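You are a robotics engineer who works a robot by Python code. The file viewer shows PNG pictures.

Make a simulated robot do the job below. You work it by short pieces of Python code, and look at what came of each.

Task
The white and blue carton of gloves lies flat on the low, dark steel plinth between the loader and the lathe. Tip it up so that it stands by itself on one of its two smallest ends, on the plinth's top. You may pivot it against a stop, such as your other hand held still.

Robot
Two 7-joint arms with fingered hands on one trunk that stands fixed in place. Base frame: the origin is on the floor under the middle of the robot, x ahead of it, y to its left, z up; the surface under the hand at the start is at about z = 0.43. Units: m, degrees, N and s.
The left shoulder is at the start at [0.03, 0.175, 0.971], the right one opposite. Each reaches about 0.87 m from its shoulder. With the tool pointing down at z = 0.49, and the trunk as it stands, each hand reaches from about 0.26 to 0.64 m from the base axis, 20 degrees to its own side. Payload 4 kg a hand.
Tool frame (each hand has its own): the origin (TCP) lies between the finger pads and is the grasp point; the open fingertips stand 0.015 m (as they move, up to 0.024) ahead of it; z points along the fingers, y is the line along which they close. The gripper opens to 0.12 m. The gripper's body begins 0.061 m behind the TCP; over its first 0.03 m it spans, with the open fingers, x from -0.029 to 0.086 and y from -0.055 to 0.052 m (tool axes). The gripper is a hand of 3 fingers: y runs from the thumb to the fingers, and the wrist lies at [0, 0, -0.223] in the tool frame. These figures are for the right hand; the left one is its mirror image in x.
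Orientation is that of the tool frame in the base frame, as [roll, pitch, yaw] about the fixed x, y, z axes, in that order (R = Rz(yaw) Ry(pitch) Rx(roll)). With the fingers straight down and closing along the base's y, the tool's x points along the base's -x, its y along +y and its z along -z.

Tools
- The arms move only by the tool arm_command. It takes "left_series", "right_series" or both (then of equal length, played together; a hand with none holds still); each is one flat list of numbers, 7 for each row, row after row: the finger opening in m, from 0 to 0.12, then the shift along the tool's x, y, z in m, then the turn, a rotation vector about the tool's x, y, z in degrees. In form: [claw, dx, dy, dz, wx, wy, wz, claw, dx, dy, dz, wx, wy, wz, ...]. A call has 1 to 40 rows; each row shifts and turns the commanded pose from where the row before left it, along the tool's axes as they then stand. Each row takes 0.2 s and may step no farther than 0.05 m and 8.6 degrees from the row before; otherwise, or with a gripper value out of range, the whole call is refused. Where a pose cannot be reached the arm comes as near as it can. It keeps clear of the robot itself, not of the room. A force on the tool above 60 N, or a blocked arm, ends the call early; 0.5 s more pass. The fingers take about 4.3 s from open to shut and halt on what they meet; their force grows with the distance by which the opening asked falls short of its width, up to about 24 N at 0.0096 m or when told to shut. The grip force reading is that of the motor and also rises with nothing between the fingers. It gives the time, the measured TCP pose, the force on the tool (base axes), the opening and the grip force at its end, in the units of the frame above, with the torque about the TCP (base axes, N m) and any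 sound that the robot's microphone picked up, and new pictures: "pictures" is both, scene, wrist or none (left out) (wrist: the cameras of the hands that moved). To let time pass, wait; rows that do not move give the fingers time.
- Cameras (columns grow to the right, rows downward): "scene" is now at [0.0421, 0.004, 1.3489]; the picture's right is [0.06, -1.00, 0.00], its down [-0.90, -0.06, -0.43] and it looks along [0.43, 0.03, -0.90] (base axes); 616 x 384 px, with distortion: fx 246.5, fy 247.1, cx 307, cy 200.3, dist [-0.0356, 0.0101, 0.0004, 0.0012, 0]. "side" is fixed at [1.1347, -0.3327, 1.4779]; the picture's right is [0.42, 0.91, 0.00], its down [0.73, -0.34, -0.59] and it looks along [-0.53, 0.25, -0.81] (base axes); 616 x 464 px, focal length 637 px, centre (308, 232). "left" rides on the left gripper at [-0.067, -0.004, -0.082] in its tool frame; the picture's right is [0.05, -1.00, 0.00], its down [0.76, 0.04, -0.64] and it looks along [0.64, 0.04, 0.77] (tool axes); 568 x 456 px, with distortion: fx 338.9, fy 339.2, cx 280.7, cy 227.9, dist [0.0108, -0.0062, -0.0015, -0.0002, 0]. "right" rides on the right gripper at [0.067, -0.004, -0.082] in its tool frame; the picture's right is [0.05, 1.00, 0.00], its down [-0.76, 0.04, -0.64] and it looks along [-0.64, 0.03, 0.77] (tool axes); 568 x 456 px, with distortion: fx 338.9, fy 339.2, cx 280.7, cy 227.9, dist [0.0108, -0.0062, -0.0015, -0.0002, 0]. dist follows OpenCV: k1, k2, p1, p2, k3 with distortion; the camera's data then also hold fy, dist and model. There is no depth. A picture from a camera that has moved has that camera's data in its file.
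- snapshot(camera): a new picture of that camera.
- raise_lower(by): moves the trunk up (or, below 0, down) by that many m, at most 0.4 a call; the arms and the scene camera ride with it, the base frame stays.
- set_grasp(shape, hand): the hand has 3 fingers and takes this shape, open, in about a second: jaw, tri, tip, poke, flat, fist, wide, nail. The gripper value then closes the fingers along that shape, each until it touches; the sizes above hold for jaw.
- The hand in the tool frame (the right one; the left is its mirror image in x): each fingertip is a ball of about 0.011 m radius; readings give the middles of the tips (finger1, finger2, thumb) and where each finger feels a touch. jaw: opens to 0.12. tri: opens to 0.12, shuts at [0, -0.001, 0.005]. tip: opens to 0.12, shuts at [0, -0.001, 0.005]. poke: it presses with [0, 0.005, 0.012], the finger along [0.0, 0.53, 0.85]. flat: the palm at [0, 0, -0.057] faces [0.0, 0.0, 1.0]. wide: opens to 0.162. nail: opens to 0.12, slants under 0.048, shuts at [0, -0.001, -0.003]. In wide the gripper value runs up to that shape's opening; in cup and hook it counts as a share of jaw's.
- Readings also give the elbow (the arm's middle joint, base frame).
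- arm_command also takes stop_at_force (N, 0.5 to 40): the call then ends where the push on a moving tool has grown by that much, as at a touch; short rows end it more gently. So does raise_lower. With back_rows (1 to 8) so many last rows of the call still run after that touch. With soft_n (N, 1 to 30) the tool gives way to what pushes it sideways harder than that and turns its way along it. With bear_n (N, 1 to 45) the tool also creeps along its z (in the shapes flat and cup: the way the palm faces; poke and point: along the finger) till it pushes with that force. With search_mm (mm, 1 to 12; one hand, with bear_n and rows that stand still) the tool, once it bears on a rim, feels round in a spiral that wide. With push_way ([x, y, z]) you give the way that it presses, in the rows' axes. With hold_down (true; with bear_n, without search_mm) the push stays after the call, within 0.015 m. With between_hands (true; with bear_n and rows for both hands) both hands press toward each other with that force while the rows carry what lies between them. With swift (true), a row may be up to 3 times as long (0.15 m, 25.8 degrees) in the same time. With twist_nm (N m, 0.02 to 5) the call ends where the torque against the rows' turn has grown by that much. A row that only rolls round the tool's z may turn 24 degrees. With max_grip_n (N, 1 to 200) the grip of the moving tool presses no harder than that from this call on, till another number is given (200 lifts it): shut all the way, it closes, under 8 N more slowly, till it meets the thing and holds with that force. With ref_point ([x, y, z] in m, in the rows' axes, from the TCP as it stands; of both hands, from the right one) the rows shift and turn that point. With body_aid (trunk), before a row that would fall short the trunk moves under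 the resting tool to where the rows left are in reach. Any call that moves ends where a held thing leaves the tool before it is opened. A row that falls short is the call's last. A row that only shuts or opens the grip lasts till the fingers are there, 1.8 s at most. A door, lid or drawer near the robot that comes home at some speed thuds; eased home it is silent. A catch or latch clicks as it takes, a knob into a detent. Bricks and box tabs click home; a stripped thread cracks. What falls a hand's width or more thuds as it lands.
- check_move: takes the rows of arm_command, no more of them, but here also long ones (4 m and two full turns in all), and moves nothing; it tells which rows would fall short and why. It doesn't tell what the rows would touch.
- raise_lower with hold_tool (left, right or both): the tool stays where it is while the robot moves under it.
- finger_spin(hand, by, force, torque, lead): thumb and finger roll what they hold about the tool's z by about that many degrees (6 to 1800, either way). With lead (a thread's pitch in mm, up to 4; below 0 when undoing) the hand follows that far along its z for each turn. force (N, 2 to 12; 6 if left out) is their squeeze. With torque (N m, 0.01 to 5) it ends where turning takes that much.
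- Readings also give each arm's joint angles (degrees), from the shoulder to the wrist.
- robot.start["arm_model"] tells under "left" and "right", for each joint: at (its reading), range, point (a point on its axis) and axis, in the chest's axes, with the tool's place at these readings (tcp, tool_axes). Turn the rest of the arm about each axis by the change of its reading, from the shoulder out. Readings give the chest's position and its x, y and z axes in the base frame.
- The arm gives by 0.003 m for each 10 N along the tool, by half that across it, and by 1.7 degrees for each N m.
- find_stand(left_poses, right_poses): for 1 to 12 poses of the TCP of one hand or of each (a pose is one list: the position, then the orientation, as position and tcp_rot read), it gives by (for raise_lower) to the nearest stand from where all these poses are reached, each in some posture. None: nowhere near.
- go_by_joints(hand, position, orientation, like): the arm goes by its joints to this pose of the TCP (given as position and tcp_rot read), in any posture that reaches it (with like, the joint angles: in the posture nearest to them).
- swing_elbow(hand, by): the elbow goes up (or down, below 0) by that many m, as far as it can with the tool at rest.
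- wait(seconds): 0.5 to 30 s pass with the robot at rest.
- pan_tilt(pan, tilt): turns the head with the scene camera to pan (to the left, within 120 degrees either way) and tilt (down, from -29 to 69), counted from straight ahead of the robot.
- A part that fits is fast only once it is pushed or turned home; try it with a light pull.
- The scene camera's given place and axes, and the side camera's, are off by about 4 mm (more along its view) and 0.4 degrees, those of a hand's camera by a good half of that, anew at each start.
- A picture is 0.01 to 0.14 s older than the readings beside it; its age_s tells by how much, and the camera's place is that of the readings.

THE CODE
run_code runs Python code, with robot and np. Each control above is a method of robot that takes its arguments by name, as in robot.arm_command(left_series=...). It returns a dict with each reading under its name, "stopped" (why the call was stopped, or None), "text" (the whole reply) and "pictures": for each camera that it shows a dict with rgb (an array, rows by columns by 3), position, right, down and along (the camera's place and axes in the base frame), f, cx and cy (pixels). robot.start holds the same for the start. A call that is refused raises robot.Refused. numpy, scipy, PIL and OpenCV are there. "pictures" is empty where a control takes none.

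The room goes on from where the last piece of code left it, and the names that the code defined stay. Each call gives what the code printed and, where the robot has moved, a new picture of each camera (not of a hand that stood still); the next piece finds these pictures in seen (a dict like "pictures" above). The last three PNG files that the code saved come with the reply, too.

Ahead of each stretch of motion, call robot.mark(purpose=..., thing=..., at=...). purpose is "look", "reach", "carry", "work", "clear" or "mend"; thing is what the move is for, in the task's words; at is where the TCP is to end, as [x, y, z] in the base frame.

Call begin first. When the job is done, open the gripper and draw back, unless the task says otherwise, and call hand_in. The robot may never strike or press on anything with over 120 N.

Request:
begin()

```text
The code runs in /workdir/runs/start0.
time: 0.0
left_position: [0.4807, 0.1468, 0.7011]
left_tcp_rot: [-180.0, 0.1, -180.0]
left_contact_force: [0.4, 0.8, -0.2]
left_moment: [0.02, 0.0, 0.0]
left_opening: 0.1199
left_gripper_force: 0.0
left_shape: jaw
left_fingertips: [[-0.0147, 0.071, 0.0053], [0.0152, 0.0714, 0.0051], [0.0, -0.072, 0.0036]]
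left_joint angles: [-22.3, 51.6, -28.2, 103.4, 3.5, 29.9, 90.6]
left_elbow: [0.2956, 0.1534, 1.1719]
right_position: [0.4148, -0.1695, 0.689]
right_tcp_rot: [180.0, 0.0, -180.0]
right_contact_force: [-0.3, -0.6, -1.1]
right_moment: [-0.01, 0.01, 0.03]
right_opening: 0.12
right_gripper_force: 0.0
right_shape: jaw
right_fingertips: [[0.0155, 0.0698, 0.0049], [-0.0147, 0.0702, 0.0052], [-0.0003, -0.0719, 0.0032]]
right_joint angles: [2.8, 42.2, 0.8, 118.8, -50.3, 27.2, -45.4]
right_elbow: [0.2776, -0.2622, 1.1767]
trunk travel left (down, up): [-0.033, 0.507]
chest position: [0.0007, -0.0002, 0.9713]
chest axes: [[1.0, -0.0002, -0.0004], [0.0002, 1.0, 0.0], [0.0004, 0.0, 1.0]]
head pan, tilt: [3.7, 64.7]
at 0 s; pictures: scene, right, left, side
```

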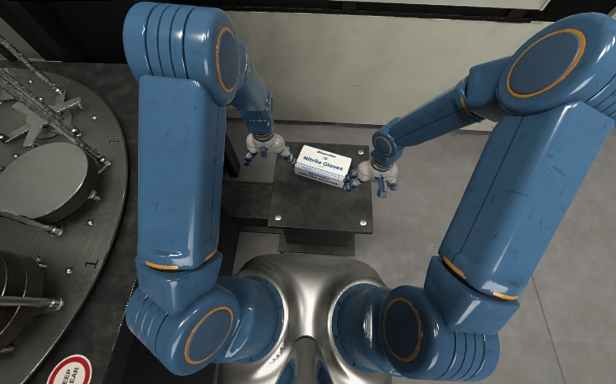

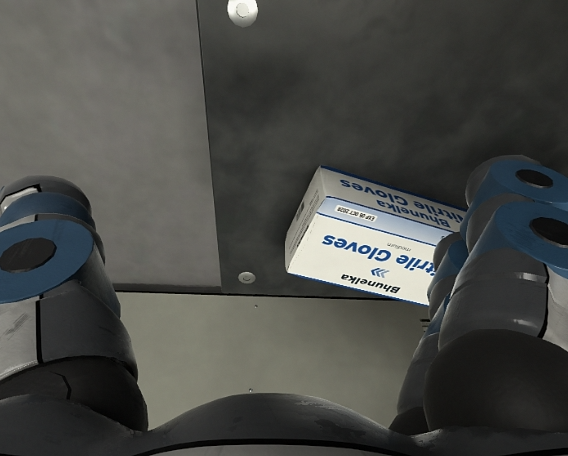

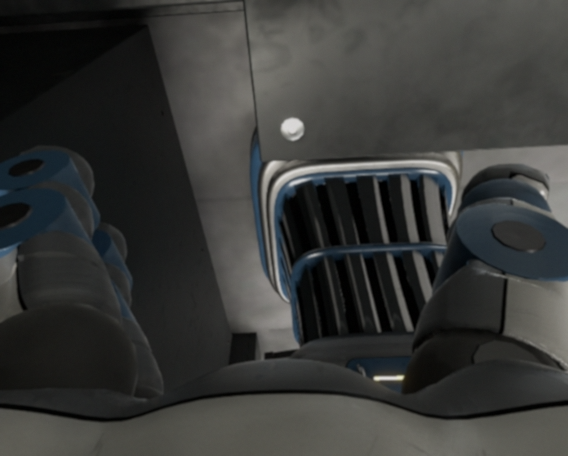

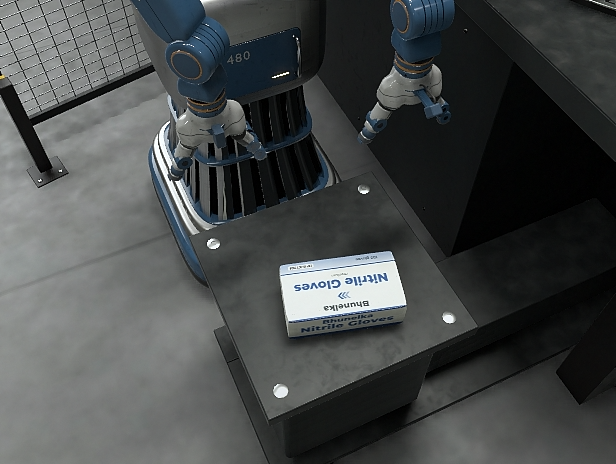

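```python
from PIL import Image
import cv2
S=robot.start
print(S.keys())
for k,p in S['pictures'].items():
    print(k,{a:b for a,b in p.items() if a!='rgb'})
print(S['arm_model'])
def crop(p,box,sc,name):
    im=Image.fromarray(p['rgb']).crop(box); im=im.resize((im.width*sc,im.height*sc),Image.BICUBIC); im.save(name)
P=S['pictures']
crop(P['side'],(260,230,430,360),7,'side.png')
crop(P['scene'],(260,125,390,245),8,'scene.png')
crop(P['right'],(260,140,480,320),5,'right.png')
```

```text
dict_keys(['stopped', 'text', 'time', 'left_position', 'left_tcp_rot', 'left_contact_force', 'left_moment', 'left_opening', 'left_gripper_force', 'left_shape', 'left_fingertips', 'left_joint angles', 'left_elbow', 'right_position', 'right_tcp_rot', 'right_contact_force', 'right_moment', 'right_opening', 'right_gripper_force', 'right_shape', 'right_fingertips', 'right_joint angles', 'right_elbow', 'trunk travel left (down, up)', 'chest position', 'chest axes', 'head pan, tilt', 'pictures', 'arm_model'])
scene {'position': array([0.0421, 0.004 , 1.3489]), 'right': array([ 0.0638, -0.998 ,  0.    ]), 'down': array([-0.9023, -0.0576, -0.4272]), 'along': array([ 0.4263,  0.0273, -0.9042]), 'f': 246.5, 'cx': 307.0, 'cy': 200.3, 'fy': 247.1, 'dist': array([-0.0356,  0.0101,  0.0004,  0.0012,  0.    ]), 'model': 'radial', 'age_s': 0.132}
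right {'position': array([ 0.3473, -0.1732,  0.7718]), 'right': array([-5.450e-02,  9.986e-01,  7.000e-04]), 'down': array([0.7647, 0.0412, 0.643 ]), 'along': array([ 0.6421,  0.0356, -0.7658]), 'f': 338.9, 'cx': 280.7, 'cy': 227.9, 'fy': 339.2, 'dist': array([ 0.0108, -0.0062, -0.0015, -0.0002,  0.    ]), 'model': 'radial', 'age_s': 0.115}
left {'position': array([0.5476, 0.1443, 0.7833]), 'right': array([-5.510e-02, -9.985e-01,  4.000e-04]), 'down': array([-0.765 ,  0.0426,  0.6426]), 'along': array([-0.6416,  0.0351, -0.7662]), 'f': 338.9, 'cx': 280.7, 'cy': 227.9, 'fy': 339.2, 'dist': array([ 0.0108, -0.0062, -0.0015, -0.0002,  0.    ]), 'model': 'radial', 'age_s': 0.131}
side {'position': array([ 1.1347, -0.3327,  1.4779]), 'right': array([0.4209, 0.9071, 0.    ]), 'down': array([ 0.7333, -0.3403, -0.5886]), 'along': array([-0.5339,  0.2478, -0.8084]), 'f': 637.4, 'cx': 308.0, 'cy': 232.0, 'age_s': 0.13}
{'left': {'at': [-22.31, 51.62, -28.21, 103.41, 3.49, 29.92, 90.58], 'range': [[-129.0, 129.0], [-84.0, 118.0], [-147.0, 147.0], [2.0, 147.0], [-164.0, 164.0], [-115.0, 115.0], [-172.0, 172.0]], 'point': [[0.0296, 0.1201, -0.1501], [0.0296, 0.175, 0.0002], [0.102, 0.1684, 0.0687], [0.2955, 0.1521, 0.2022], [0.3757, 0.1491, 0.135], [0.48, 0.148, -0.046], [0.48, 0.148, -0.116]], 'axis': [[-0.0004, 0.3429, 0.9394], [0.3798, 0.869, -0.3171], [-0.7249, 0.0666, -0.6857], [0.063, 0.9976, 0.0304], [-0.4992, 0.0051, 0.8665], [0.0103, 0.9999, 0.0], [-0.0005, 0.0, 1.0]], 'slides': [False, False, False, False, False, False, False], 'tcp': [0.4801, 0.148, -0.2686], 'tool_axes': [[-1.0, 0.0001, -0.0005], [0.0001, 1.0, 0.0], [0.0005, 0.0, -1.0]]}, 'right': {'at': [2.81, 42.22, 0.76, 118.81, -50.29, 27.15, -45.42], 'range': [[-129.0, 129.0], [-84.0, 118.0], [-147.0, 147.0], [2.0, 147.0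], [-164.0, 164.0], [-115.0, 115.0], [-172.0, 172.0]], 'point': [[0.0296, -0.1201, -0.1501], [0.0296, -0.175, 0.0002], [0.0966, -0.2034, 0.0686], [0.2795, -0.2623, 0.2051], [0.3455, -0.2362, 0.1281], [0.4135, -0.1693, -0.0577], [0.4136, -0.1693, -0.1277]], 'axis': [[0.0004, 0.3429, -0.9394], [0.0488, 0.9382, 0.3425], [0.6709, -0.2849, 0.6847], [0.039, 0.9356, 0.351], [0.3255, 0.3202, -0.8897], [-0.7018, 0.7124, -0.0004], [0.0005, -0.0001, -1.0]], 'slides': [False, False, False, False, False, False, False], 'tcp': [0.4136, -0.1693, -0.2803], 'tool_axes': [[-1.0, 0.0002, -0.0005], [0.0002, 1.0, -0.0001], [0.0005, -0.0001, -1.0]]}}
at 0 s; pictures: side.png, scene.png, right.png
```

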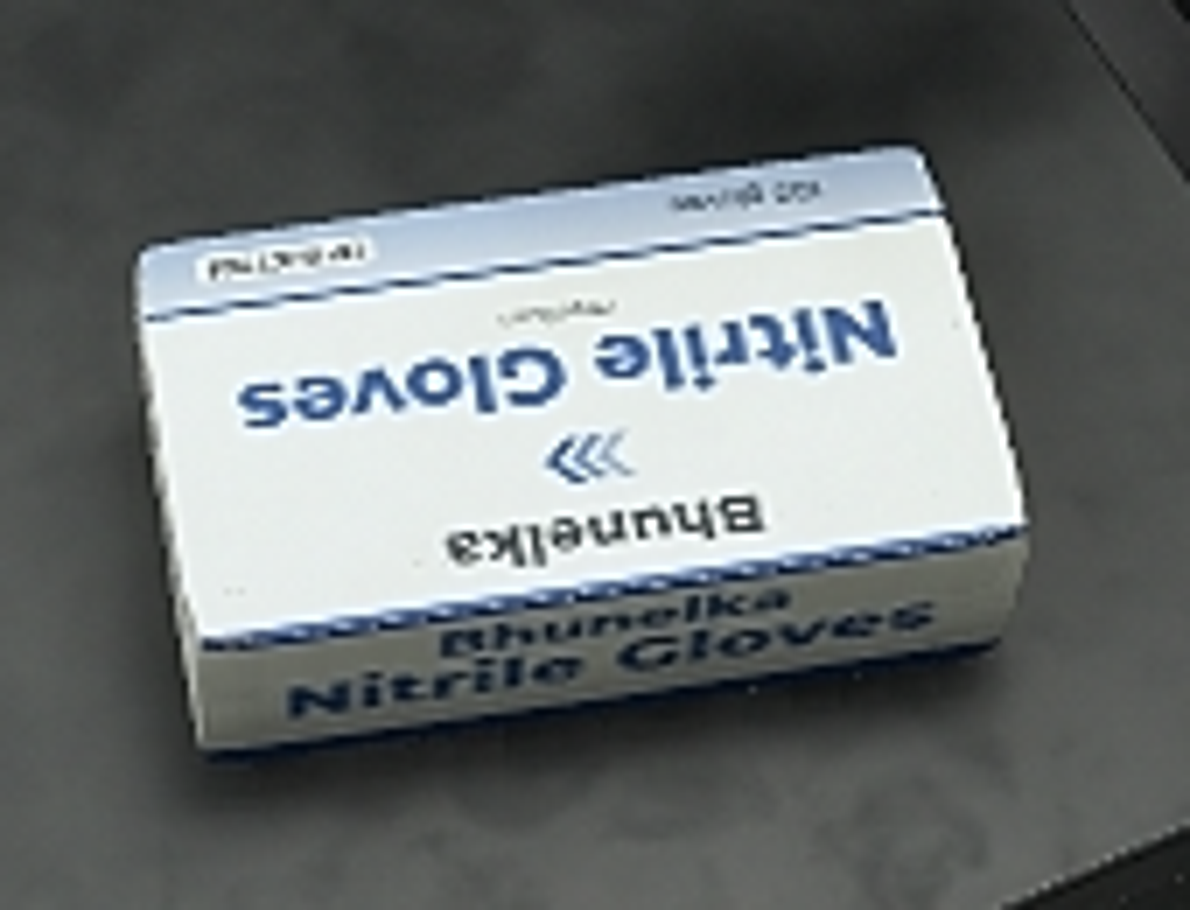

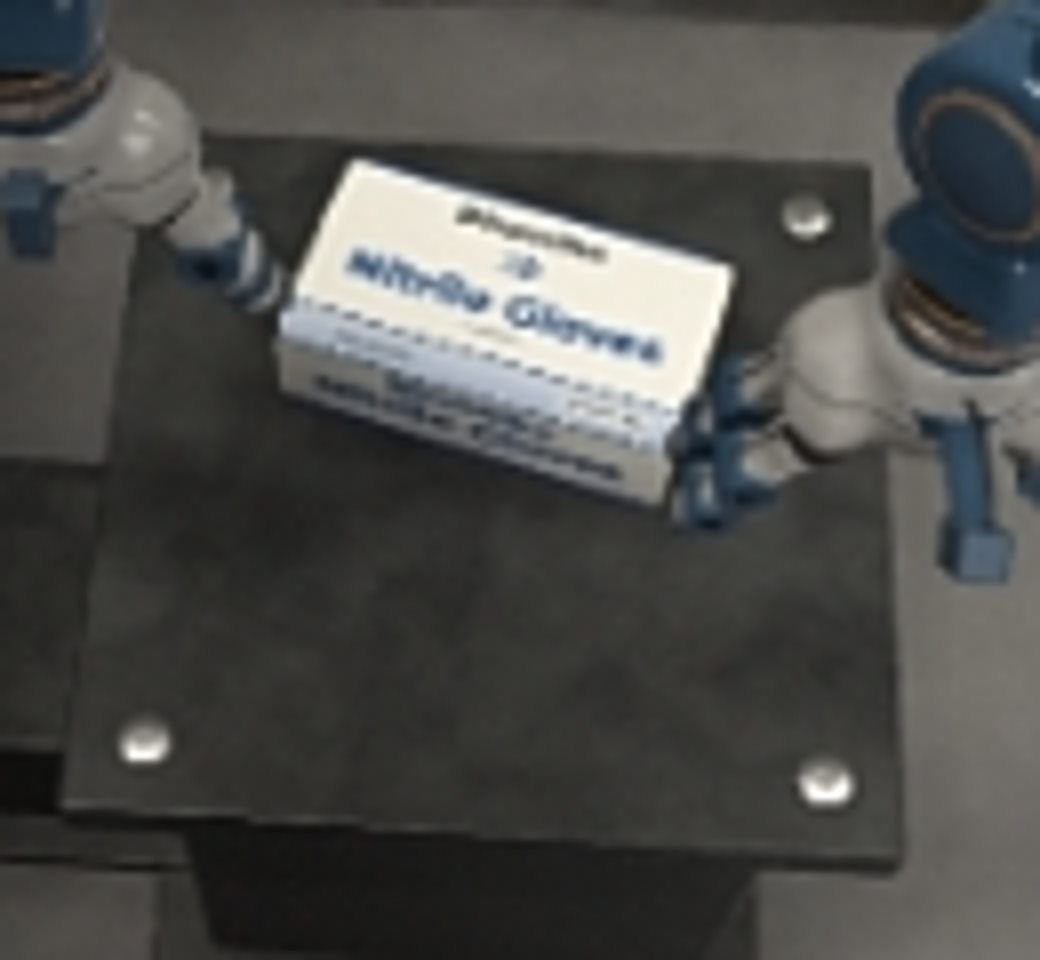

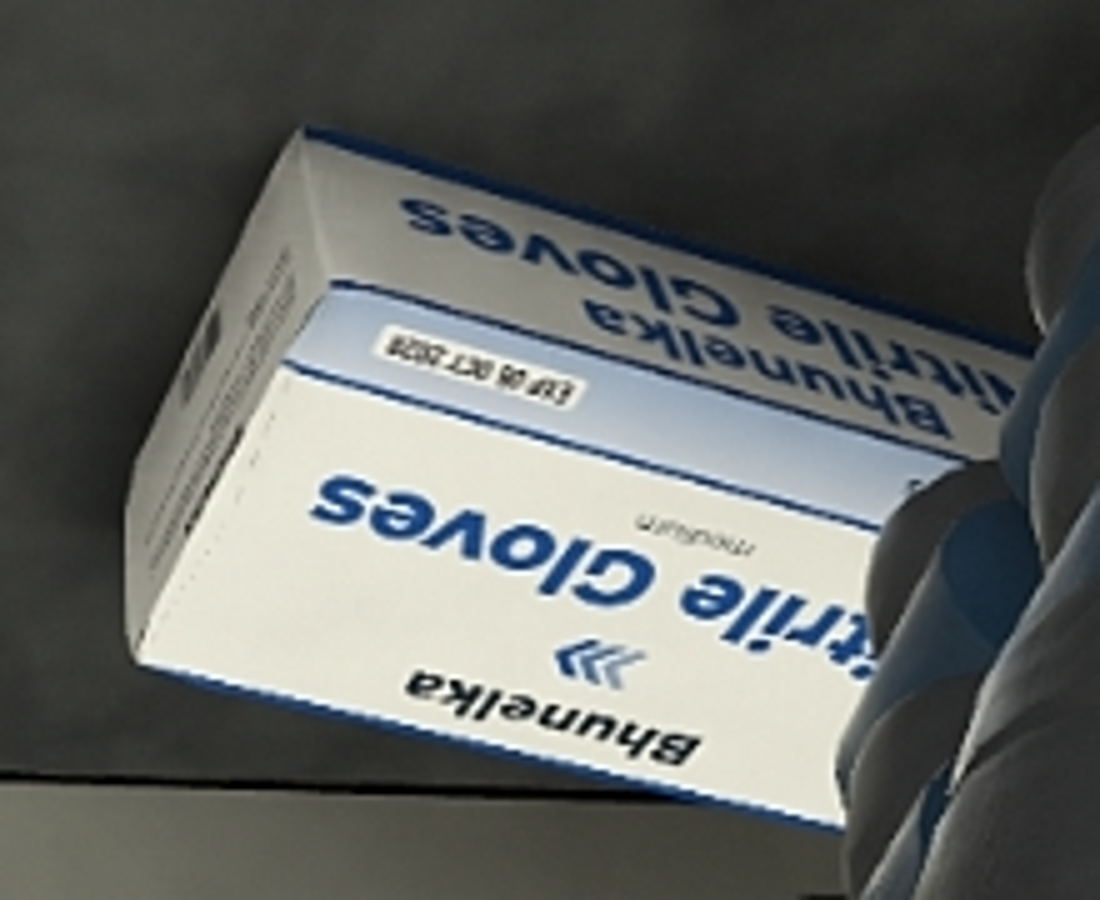

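```python
from scipy.optimize import least_squares
from scipy.spatial.transform import Rotation as Rot
def proj(p,X):
    X=np.atleast_2d(X).astype(float); d=X-p['position']
    x=d@p['right']/(d@p['along']); y=d@p['down']/(d@p['along'])
    if 'dist' in p:
        k1,k2,p1,p2,k3=p['dist']; r2=x*x+y*y; s=1+k1*r2+k2*r2**2+k3*r2**3
        x,y=x*s+2*p1*x*y+p2*(r2+2*x*x), y*s+p1*(r2+2*y*y)+2*p2*x*y
    return np.c_[p['cx']+p['f']*x,p['cy']+p.get('fy',p['f'])*y]
def ray(p,u,v):
    K=np.array([[p['f'],0,p['cx']],[0,p.get('fy',p['f']),p['cy']],[0,0,1]])
    q=cv2.undistortPoints(np.array([[[u,v]]],float),K,np.array(p.get('dist',np.zeros(5)),float))[0,0]
    d=p['along']+q[0]*p['right']+q[1]*p['down']; return d/np.linalg.norm(d)
def onz(p,u,v,z):
    d=ray(p,u,v); return p['position']+d*(z-p['position'][2])/d[2]
def tri(obs):
    A=np.zeros((3,3));b=np.zeros(3)
    for p,u,v in obs:
        d=ray(p,u,v);M=np.eye(3)-np.outer(d,d);A+=M;b+=M@p['position']
    return np.linalg.solve(A,b)
def px(o,s,u,v): return (o[0]+u/s-0.5,o[1]+v/s-0.5)
# (long: -1 right end, +1 left end ; wide: -1 near, +1 far ; up 0/1)
obs=[]
for c,uv in [((-1,-1,1),(137,245)),((1,-1,1),(918,143)),((1,1,1),(1030,532)),((-1,1,1),(197,648)),((-1,1,0),(203,765)),((1,1,0),(1000,652))]: obs.append(('side',c,px((260,230),7,*uv)))
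for c,uv in [((1,1,1),(357,157)),((-1,1,1),(738,266)),((-1,-1,1),(668,455)),((1,-1,1),(278,335)),((1,-1,0),(283,395)),((-1,-1,0),(660,510))]: obs.append(('scene',c,px((260,125),8,*uv)))
for c,uv in [((-1,-1,0),(303,125)),((-1,-1,1),(330,283)),((-1,1,1),(135,665)),((-1,1,0),(125,500))]: obs.append(('right',c,px((260,140),5,*uv)))
def corner(q,c):
    x,y,z,a,L,W,H=q[:7]; l=np.array([-np.sin(a),np.cos(a),0]); w=np.array([np.cos(a),np.sin(a),0])
    return np.array([x,y,z])+l*c[0]*L/2+w*c[1]*W/2+np.array([0,0,H*c[2]])
cams=['side','scene','right']
def adj(p,d):
    R=Rot.from_rotvec(d[3:]).as_matrix(); p=dict(p); p['position']=p['position']+d[:3]
    for k in('right','down','along'): p[k]=R@p[k]
    return p
bolts=[[('side',280.5,391),('scene',)+px((260,125),8,806,216),('right',246.5,277.5)],
       [('side',213,243.5),('scene',)+px((260,125),8,826,782),('right',242.5,10)],
       [('side',363.5,189),('scene',)+px((260,125),8,145,741),('left',292,128)]]
cams=['side','scene','right','left']
def res(q):
    C={k:adj(P[k],q[7+6*i:13+6*i]) for i,k in enumerate(cams)}
    r=[]
    for k,c,uv in obs: r+=list((proj(C[k],corner(q,c))[0]-uv)/0.6)
    for j,b in enumerate(bolts):
        X=np.array([q[31+2*j],q[32+2*j],q[2]+0.003])
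        for k,u,v in b: r+=list((proj(C[k],X)[0]-(u,v))/1.0)
    for i,k in enumerate(cams):
        s=1 if i<2 else .6
        r+=list(q[7+6*i:10+6*i]/(.003*s))+list(q[10+6*i:13+6*i]/(np.radians(.3)*s))
    return np.array(r)
q0=np.r_[.55,-.03,.43,-.2,.21,.12,.07,np.zeros(24),.65,-.2,.3,-.2,.3,.1]
f=least_squares(res,q0); q=f.x
np.set_printoptions(precision=4,suppress=True,linewidth=150)
print(q[:7],np.degrees(q[3])); print(q[7:31].reshape(4,6)); print(q[31:]); print(f.fun[:50])
print(np.sqrt(np.diag(np.linalg.inv(f.jac.T@f.jac)))[:7])
CAD={k:q[7+6*i:13+6*i] for i,k in enumerate(cams)}
sd=adj(P['side'],CAD['side'])
for uv in [(269,420),(477,327),(372,175),(193,236)]: print(onz(sd,*uv,q[2]))
for c in [(-1,-1,0),(-1,1,0),(1,1,0),(1,-1,0)]: print(c,corner(q,c))
Image.fromarray(P['side']['rgb']).resize((1232,928),Image.BICUBIC).save('side.png')
Image.fromarray(P['scene']['rgb']).resize((1232,768),Image.BICUBIC).save('scene.png')
```

```text
[ 0.6219 -0.0305  0.431  -0.2765  0.2105  0.119   0.0632] -15.839967973586111
[[ 0.0018 -0.001  -0.001  -0.0024 -0.0016 -0.0001]
 [-0.0001 -0.0013 -0.0002 -0.0034  0.0016 -0.0013]
 [-0.0009  0.0016  0.0006  0.0015  0.0001  0.001 ]
 [ 0.0003 -0.0008 -0.0001 -0.0008 -0.0004  0.0004]]
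[ 0.7327 -0.2007  0.3926 -0.2005  0.3952  0.139 ]
[-0.3965  1.2901  0.2458  0.5175 -0.1427  0.0581  0.3605  0.6764  0.5095  0.3002 -0.0903 -0.2498 -0.173   0.0904 -0.5117  0.1377  1.1911 -0.1789
 -0.0585 -0.1714 -0.0478  0.7172 -0.5838  0.7654 -0.0079 -0.4383  0.6175 -0.0705 -1.2708  1.1166  1.0057 -2.0104 -0.4365 -1.5038  0.3387 -0.3549
 -0.1362  1.7898 -0.5306 -1.4124  0.4332 -0.5249  0.0677  0.3511  0.0959 -1.1979  0.015  -1.1255  0.2473 -0.1296]
[0.0018 0.0017 0.0031 0.0043 0.001  0.0008 0.001 ]
[ 0.7727 -0.2383  0.431 ]
[0.7735 0.1737 0.431 ]
[0.3689 0.1738 0.431 ]
[ 0.3598 -0.2306  0.431 ]
(-1, -1, 0) [ 0.5359 -0.1155  0.431 ]
(-1, 1, 0) [ 0.6504 -0.148   0.431 ]
(1, 1, 0) [0.7079 0.0545 0.431 ]
(1, -1, 0) [0.5934 0.087  0.431 ]
at 0 s; pictures: side.png, scene.png
```

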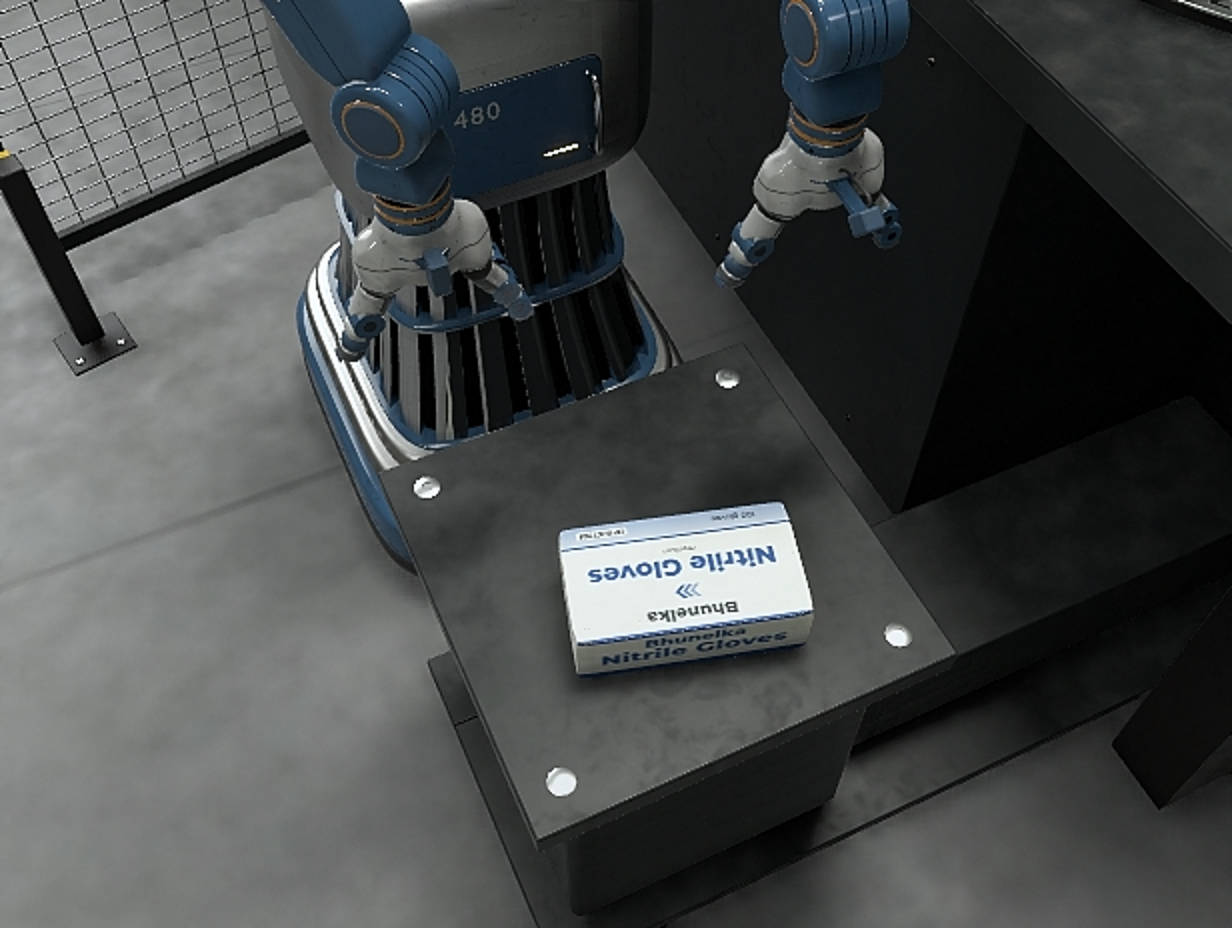

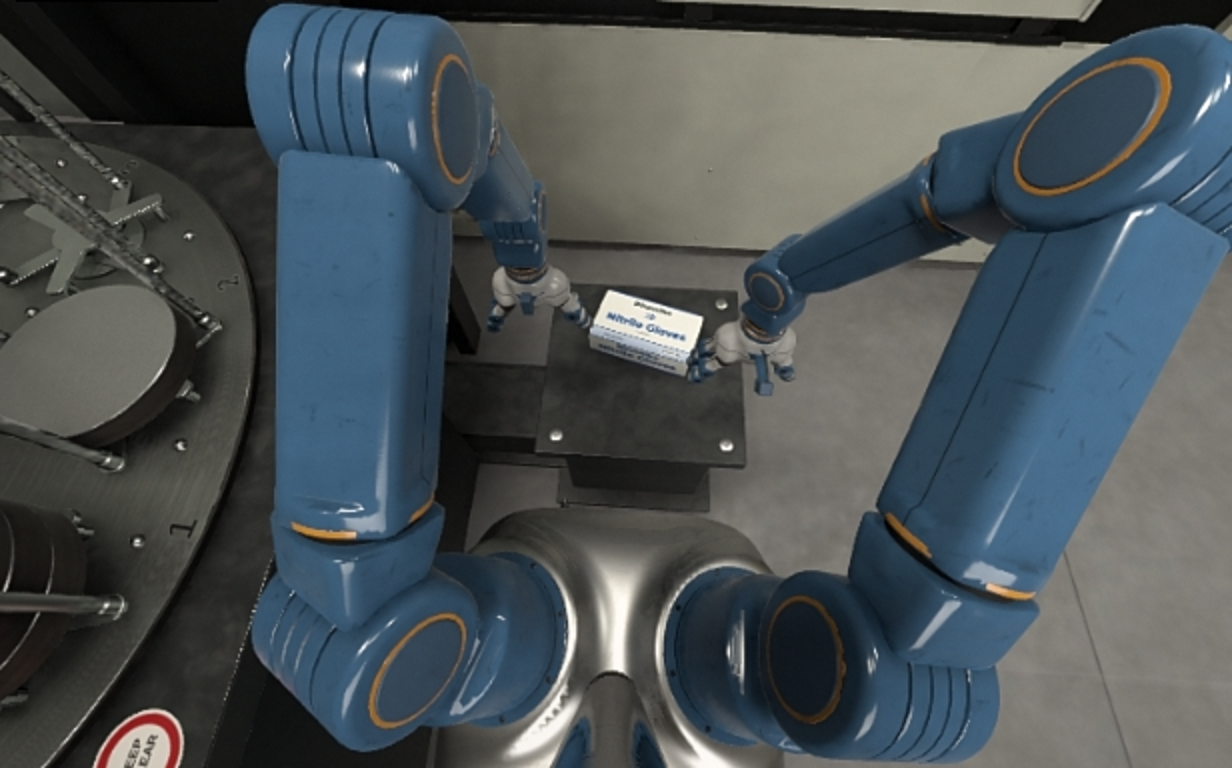

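```python
from PIL import ImageDraw
def Rof(r): return Rot.from_euler('xyz',r,degrees=True).as_matrix()
def overlay(p,box,sc,name,lines=(),pts=(),gain=1.0):
    a=np.clip(255*(p['rgb']/255.)**(1/gain),0,255).astype(np.uint8)
    im=Image.fromarray(a).crop(box); im=im.resize((im.width*sc,im.height*sc),Image.BICUBIC); d=ImageDraw.Draw(im)
    T=lambda X:[tuple(v) for v in (proj(p,X)+.5-np.array(box[:2]))*sc]
    for L,c in lines: d.line(T(np.array(L)),fill=c,width=1)
    for X,c in pts:
        u,v=T(X)[0]; d.ellipse([u-3,v-3,u+3,v+3],outline=c)
    im.save(name)
for h,box in(('right',(155,85,285,195)),('left',(345,50,465,160))):
    R=Rof(S[h+'_tcp_rot']);t=np.array(S[h+'_position'])
    W=lambda v:t+R@np.array(v)
    lines=[([W([0,y,-.08]),W([0,y,.02])],'red') for y in(-.06,.06)]+[([W([0,-.09,z]),W([0,.09,z])],'yellow') for z in(-.06,-.04,-.02,0)]
    overlay(sd,box,9,h+'.png',lines,[(W(v),'lime') for v in S[h+'_fingertips']],gain=1.4)
sc=adj(P['scene'],CAD['scene'])
h='left';R=Rof(S[h+'_tcp_rot']);t=np.array(S[h+'_position'])
lines=[([W([0,y,-.08]),W([0,y,.02])],'red') for y in(-.06,.06)]+[([W([0,-.09,z]),W([0,.09,z])],'yellow') for z in(-.06,-.04,-.02,0)]
overlay(P['left'],(0,0,568,456),2,'scene.png',[([W([0,y,-.06]),W([0,y,.02])],'red') for y in(-.06,.06)]+lines[2:],[(W(v),'lime') for v in S[h+'_fingertips']],gain=1.6)
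```

```text
at 0 s; pictures: right.png, left.png, scene.png
```

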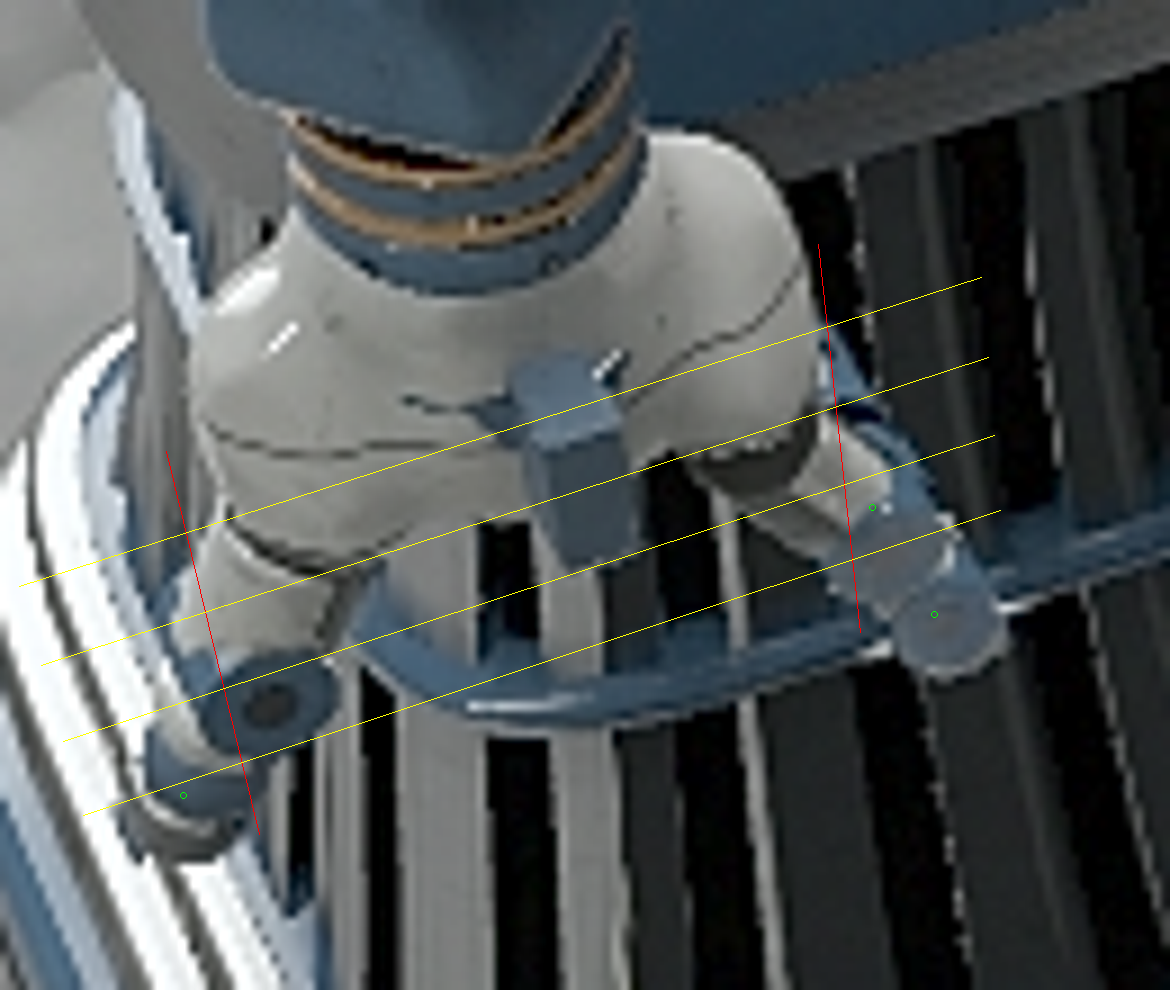

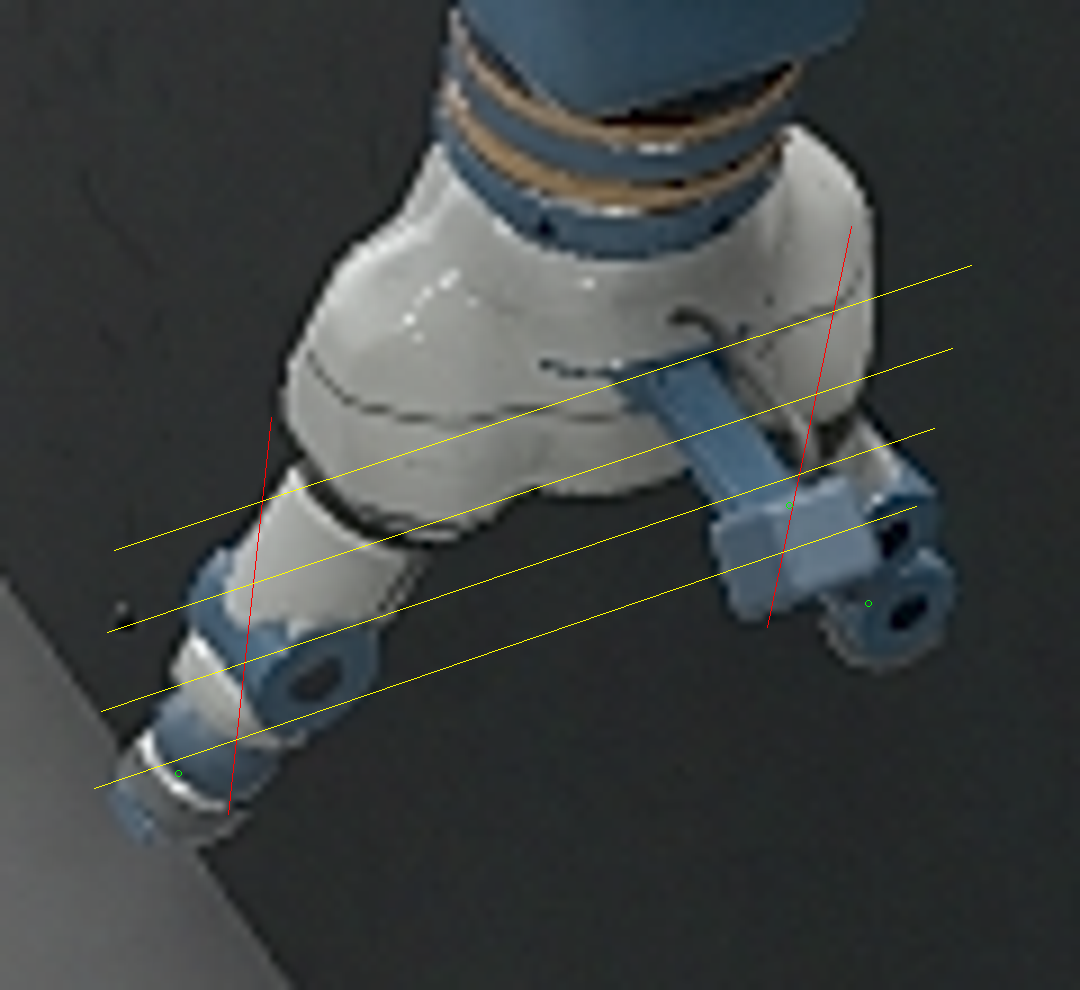

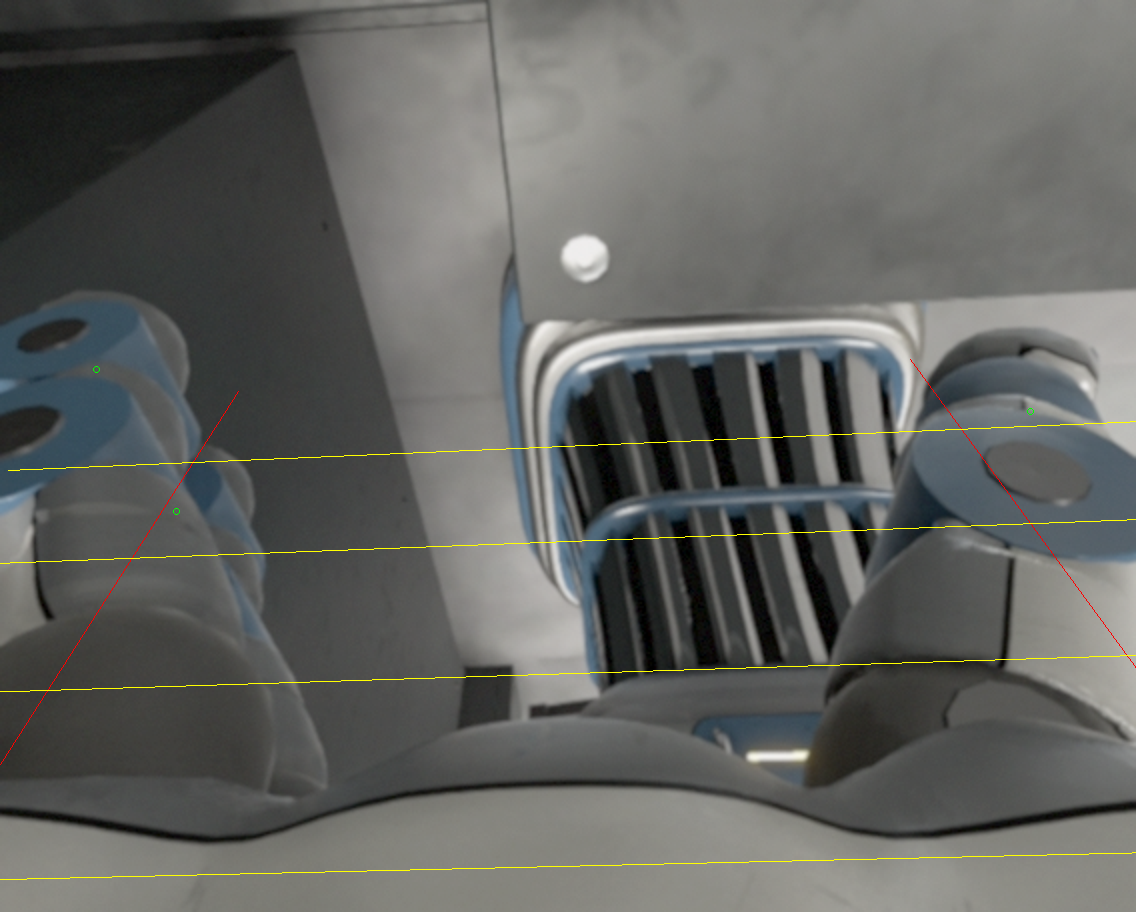

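```python
def plane(p,a,b):
    n=np.cross(ray(p,*a),ray(p,*b)); n/=np.linalg.norm(n); return n,n@p['position']
n1,d1=plane(sc,(137.3,282.3),(107.3,383.5)); n2,d2=plane(sd,(470,0),(615.5,125))
for x in(0,.3,.6,.9):
    print('table edge',x,np.linalg.solve(np.array([n1[1:],n2[1:]]),[d1-n1[0]*x,d2-n2[0]*x]))
def ony(p,u,v,y):
    d=ray(p,u,v); return p['position']+d*(y-p['position'][1])/d[1]
lf=adj(P['left'],CAD['left'])
print('cabinet corner at beam',tri([(sd,451.5,256),(lf,147,26)]))
print('cabinet floor line',onz(sd,320,82,0),onz(sd,365,140,0),onz(lf,190,200,0),onz(lf,218,330,0))
print('leg foot',onz(sd,556,372,0),onz(sd,580,404,0))
print('bolt',onz(sd,449,318,.434),onz(sd,442.5,318,.434),onz(sd,456,318,.434))
def onx_tool(h,p,u,v,x):
    R=Rof(S[h+'_tcp_rot']);t=np.array(S[h+'_position'])
    o=R.T@(p['position']-t); d=R.T@ray(p,u,v); return o+d*(x-o[0])/d[0]
for x in(-.012,-.015): print('thumb mid disc',onx_tool('left',lf,517.3,236,x))
R=Rof(S['left_tcp_rot']);t=np.array(S['left_position'])
print('thumb disc tri',R.T@(tri([(lf,517.3,236),(sd,)+px((345,50),9,315,677)])-t))
print('finger distal disc',R.T@(tri([(lf,26,167.3),(sd,)+px((345,50),9,908,610)])-t))
print('finger mid disc',R.T@(tri([(lf,10,215),(sd,)+px((345,50),9,893,538)])-t))
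overlay(sd,(300,0,616,464),3,'side.png',gain=2.0)
overlay(P['right'],(0,140,200,456),4,'right.png',gain=1.8)
overlay(P['left'],(400,140,568,400),5,'left.png',gain=1.8)
```

```text
table edge 0 [0.438  0.6961]
table edge 0.3 [0.4311 0.7201]
table edge 0.6 [0.4242 0.7442]
table edge 0.9 [0.4173 0.7682]
cabinet corner at beam [0.4479 0.3931 0.0834]
cabinet floor line [-0.3968  0.4214  0.    ] [-0.0872  0.4328  0.    ] [0.0091 0.428  0.    ] [-0.6288  0.4601  0.    ]
leg foot [0.8101 0.49   0.    ] [0.9004 0.4908 0.    ]
bolt [0.7373 0.136  0.434 ] [0.7322 0.1251 0.434 ] [0.7427 0.1477 0.434 ]
thumb mid disc [-0.012  -0.0555 -0.0226]
thumb mid disc [-0.015  -0.0527 -0.0259]
thumb disc tri [-0.0141 -0.0532 -0.0255]
finger distal disc [-0.0189  0.0772  0.0076]
finger mid disc [-0.0126  0.0755 -0.0073]
at 0 s; pictures: side.png, right.png, left.png
```

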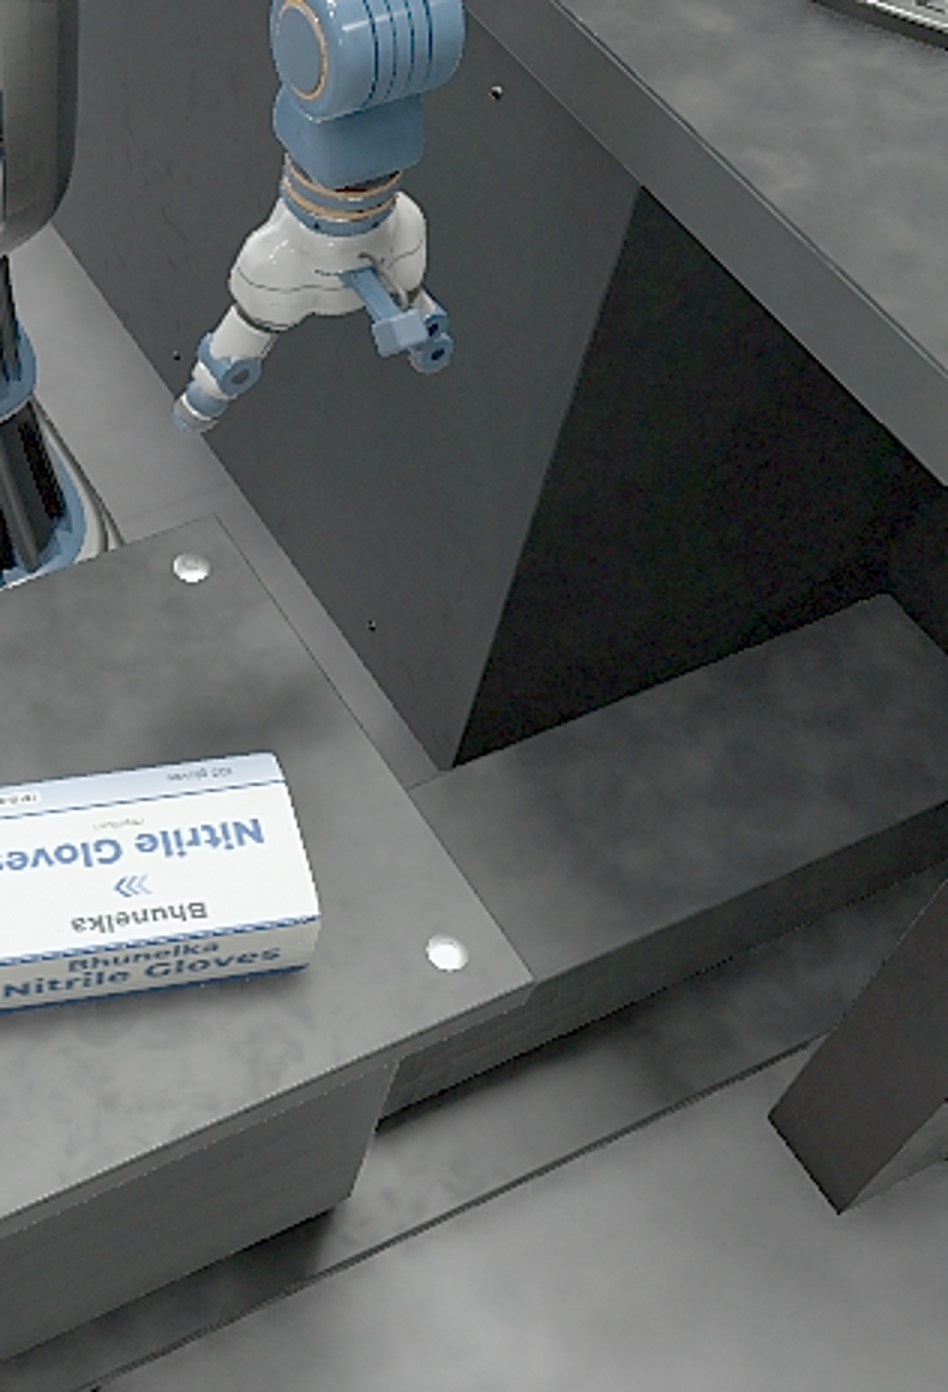

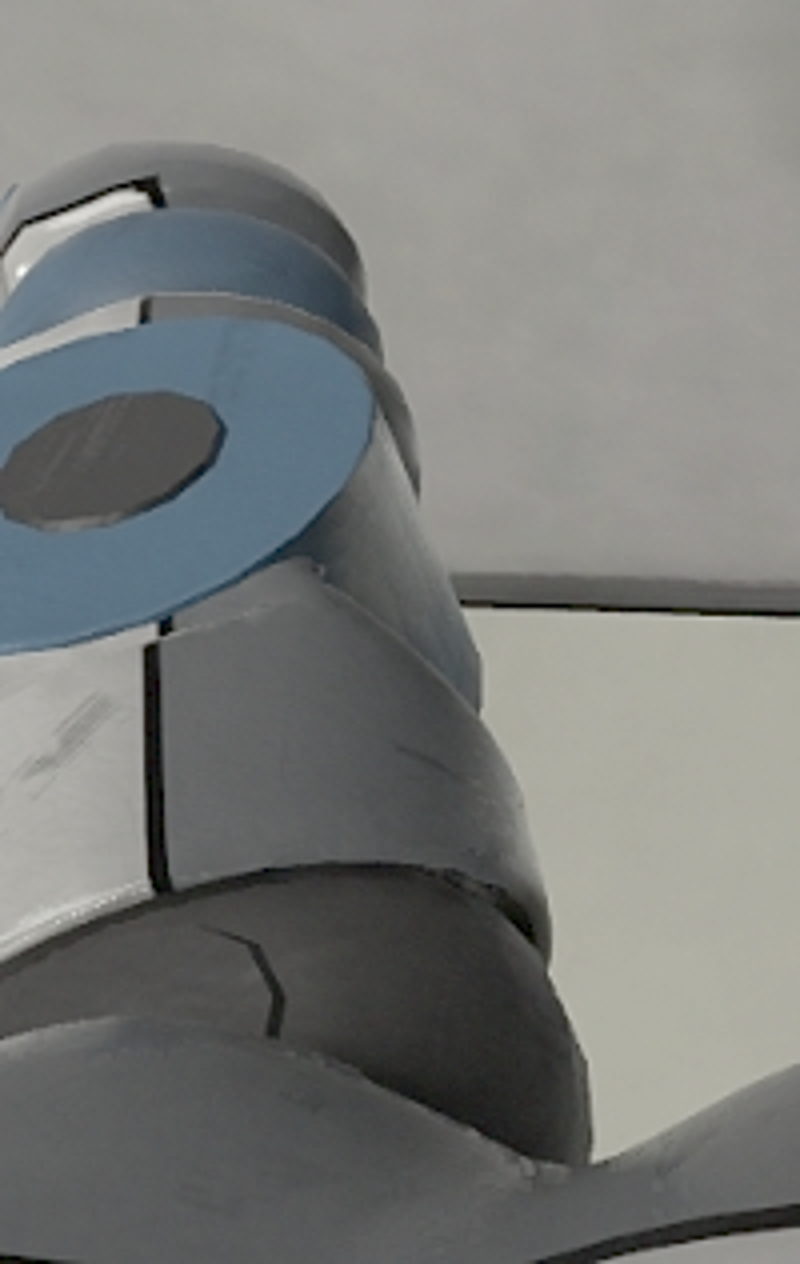

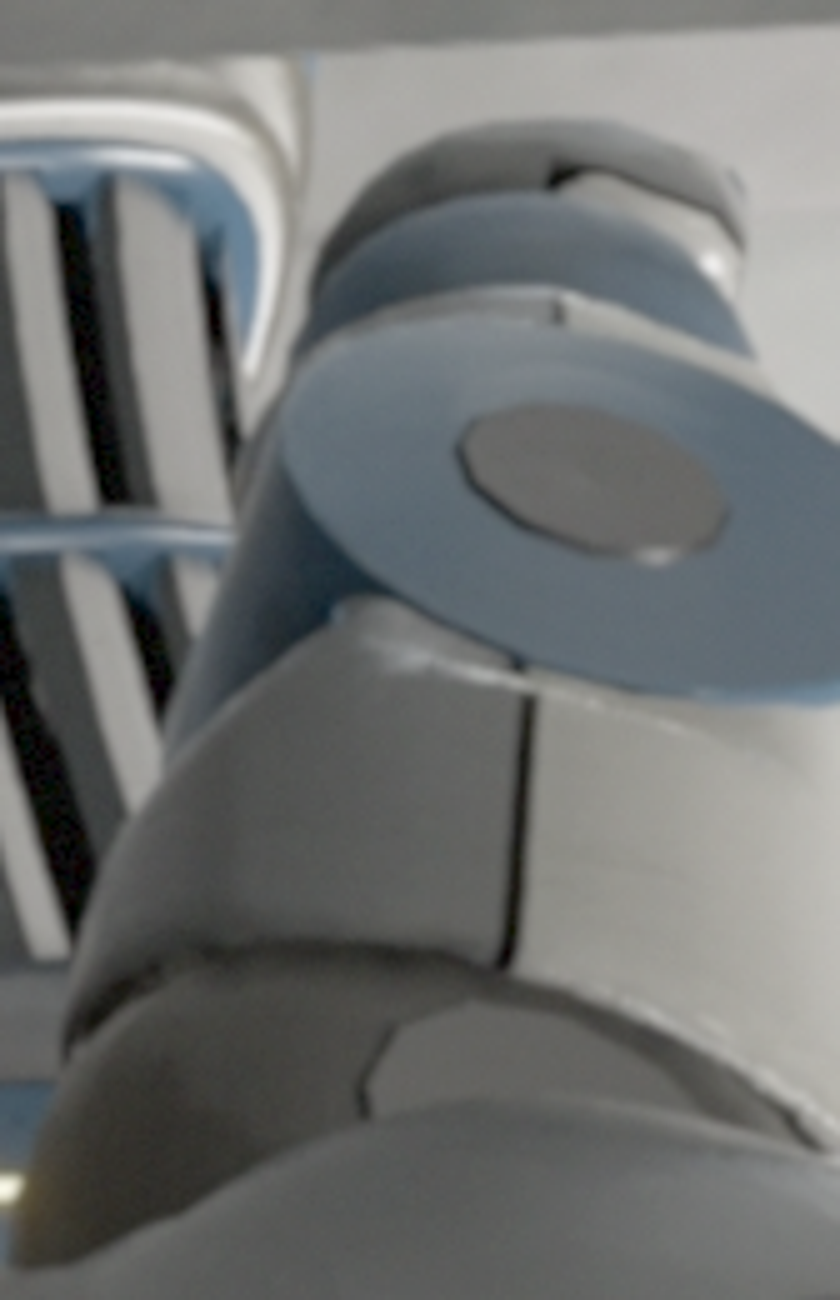

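```python
BX=q[:7].copy(); Lb,Wb,Hb=BX[4:7]; Z0=BX[2]
wv=np.array([np.cos(BX[3]),np.sin(BX[3]),0]); lv=np.array([-np.sin(BX[3]),np.cos(BX[3]),0]); up=np.array([0,0,1.])
Pv=BX[:3]+lv*Lb/2
TH=np.array([0,-.072,.0035]); RT=.012; THD=np.array([0,-np.sin(np.radians(33)),np.cos(np.radians(33))])
def Rbox(th): return Rot.from_rotvec(-wv*np.radians(th)).as_matrix()@np.c_[wv,lv,up]
def boxdist(X,th,Pv=Pv):
    Y=(np.atleast_2d(X)-Pv)@Rbox(th)-np.array([0,-Lb/2,Hb/2]); d=np.abs(Y)-np.array([Wb,Lb,Hb])/2
    return np.linalg.norm(np.maximum(d,0),axis=1)+np.minimum(d.max(1),0)
def hand_spheres(h):
    s=[]; m=1 if h=='right' else -1
    for x in(-.015,.015):
        for t in np.linspace(0,1,6): s.append([x,.036+.035*t,-.065+.07*t,.012])
    for y in(-.03,0,.03):
        for x in (-.008,.008): s.append([x,y,-.08,.026])
    for z in(-.125,-.16,-.19): s.append([0,0,z,.038])
    s.append([0,0,-.223,.055]); s.append([m*.07,0,-.088,.022]); s.append([0,-.04,-.05,.015])
    return np.array(s)
def hand_clear(h,tip,R,th):
    s=hand_spheres(h); X=tip+(s[:,:3]-TH)@R.T
    return (boxdist(X,th)-s[:,3]).min(), (X[:,2]-s[:,3]-Z0).min(), (X[:,1]+s[:,3]).max()
def wrist(tip,R): return tip+R@(np.array([0,0,-.223])-TH)
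Rd=np.array([[-1,0,0],[0,1,0],[0,0,-1.]])
def Rleft(yaw,pitch,roll):  # yaw to the right of base x, pitch below level
    return Rot.from_euler('z',-yaw,degrees=True).as_matrix()@Rot.from_euler('y',pitch-90,degrees=True).as_matrix()@Rd@Rot.from_euler('z',roll,degrees=True).as_matrix()
def tipL(th,h0=.044): return Pv+Rbox(th)@np.array([-.005,RT,h0+RT*np.radians(th)])
m=S['arm_model']['left']; pt=np.array(m['point']); print(np.linalg.norm(pt[3]-pt[1]),np.linalg.norm(pt[5]-pt[3]))
for yaw in(15,25,35):
  for pitch in(20,30):
    for roll in(-20,0,20):
        R=Rleft(yaw,pitch,roll); d=R@THD
        print(yaw,pitch,roll,'reach',[round(np.linalg.norm(wrist(tipL(t),R)-[.03,.175,.94]),3) for t in(0,60)],'slope',round(np.degrees(np.arctan2(-d[2],-d@lv))),np.round(hand_clear('left',tipL(0),R,0),3),np.round(hand_clear('left',tipL(60),R,60),3))
```

```text
0.33471065116007287 0.30928999337191626
15 20 -20 reach [np.float64(0.59), np.float64(0.62)] slope 13 [ 0.026 -0.028  0.261] [ 0.015 -0.054  0.303]
15 20 0 reach [np.float64(0.581), np.float64(0.611)] slope 28 [0.028 0.017 0.263] [ 0.017 -0.009  0.305]
15 20 20 reach [np.float64(0.571), np.float64(0.6)] slope 43 [0.027 0.053 0.257] [0.018 0.027 0.298]
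15 30 -20 reach [np.float64(0.574), np.float64(0.603)] slope 27 [ 0.026 -0.023  0.258] [ 0.015 -0.049  0.299]
15 30 0 reach [np.float64(0.571), np.float64(0.599)] slope 38 [0.029 0.018 0.259] [ 0.019 -0.008  0.3  ]
15 30 20 reach [np.float64(0.566), np.float64(0.594)] slope 49 [0.03  0.061 0.252] [0.022 0.035 0.293]
25 20 -20 reach [np.float64(0.61), np.float64(0.642)] slope 10 [ 0.035 -0.028  0.293] [ 0.024 -0.054  0.335]
25 20 0 reach [np.float64(0.602), np.float64(0.634)] slope 23 [0.037 0.017 0.294] [ 0.025 -0.009  0.335]
25 20 20 reach [np.float64(0.591), np.float64(0.622)] slope 37 [0.035 0.053 0.286] [0.025 0.027 0.328]
25 30 -20 reach [np.float64(0.594), np.float64(0.625)] slope 22 [ 0.035 -0.023  0.288] [ 0.023 -0.049  0.329]
25 30 0 reach [np.float64(0.591), np.float64(0.621)] slope 33 [0.037 0.018 0.287] [ 0.026 -0.008  0.328]
25 30 20 reach [np.float64(0.586), np.float64(0.615)] slope 44 [0.036 0.061 0.278] [0.028 0.035 0.319]
35 20 -20 reach [np.float64(0.636), np.float64(0.668)] slope 8 [ 0.043 -0.028  0.321] [ 0.032 -0.054  0.362]
35 20 0 reach [np.float64(0.628), np.float64(0.66)] slope 20 [0.044 0.017 0.32 ] [ 0.032 -0.009  0.361]
35 20 20 reach [np.float64(0.616), np.float64(0.648)] slope 33 [0.041 0.053 0.311] [0.031 0.027 0.353]
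35 30 -20 reach [np.float64(0.619), np.float64(0.651)] slope 19 [ 0.042 -0.023  0.314] [ 0.031 -0.049  0.355]
35 30 0 reach [np.float64(0.616), np.float64(0.647)] slope 29 [0.043 0.018 0.31 ] [ 0.033 -0.008  0.352]
35 30 20 reach [np.float64(0.609), np.float64(0.639)] slope 40 [0.041 0.061 0.3  ] [0.033 0.035 0.341]
at 0 s; pictures: none, as the robot has not moved
```

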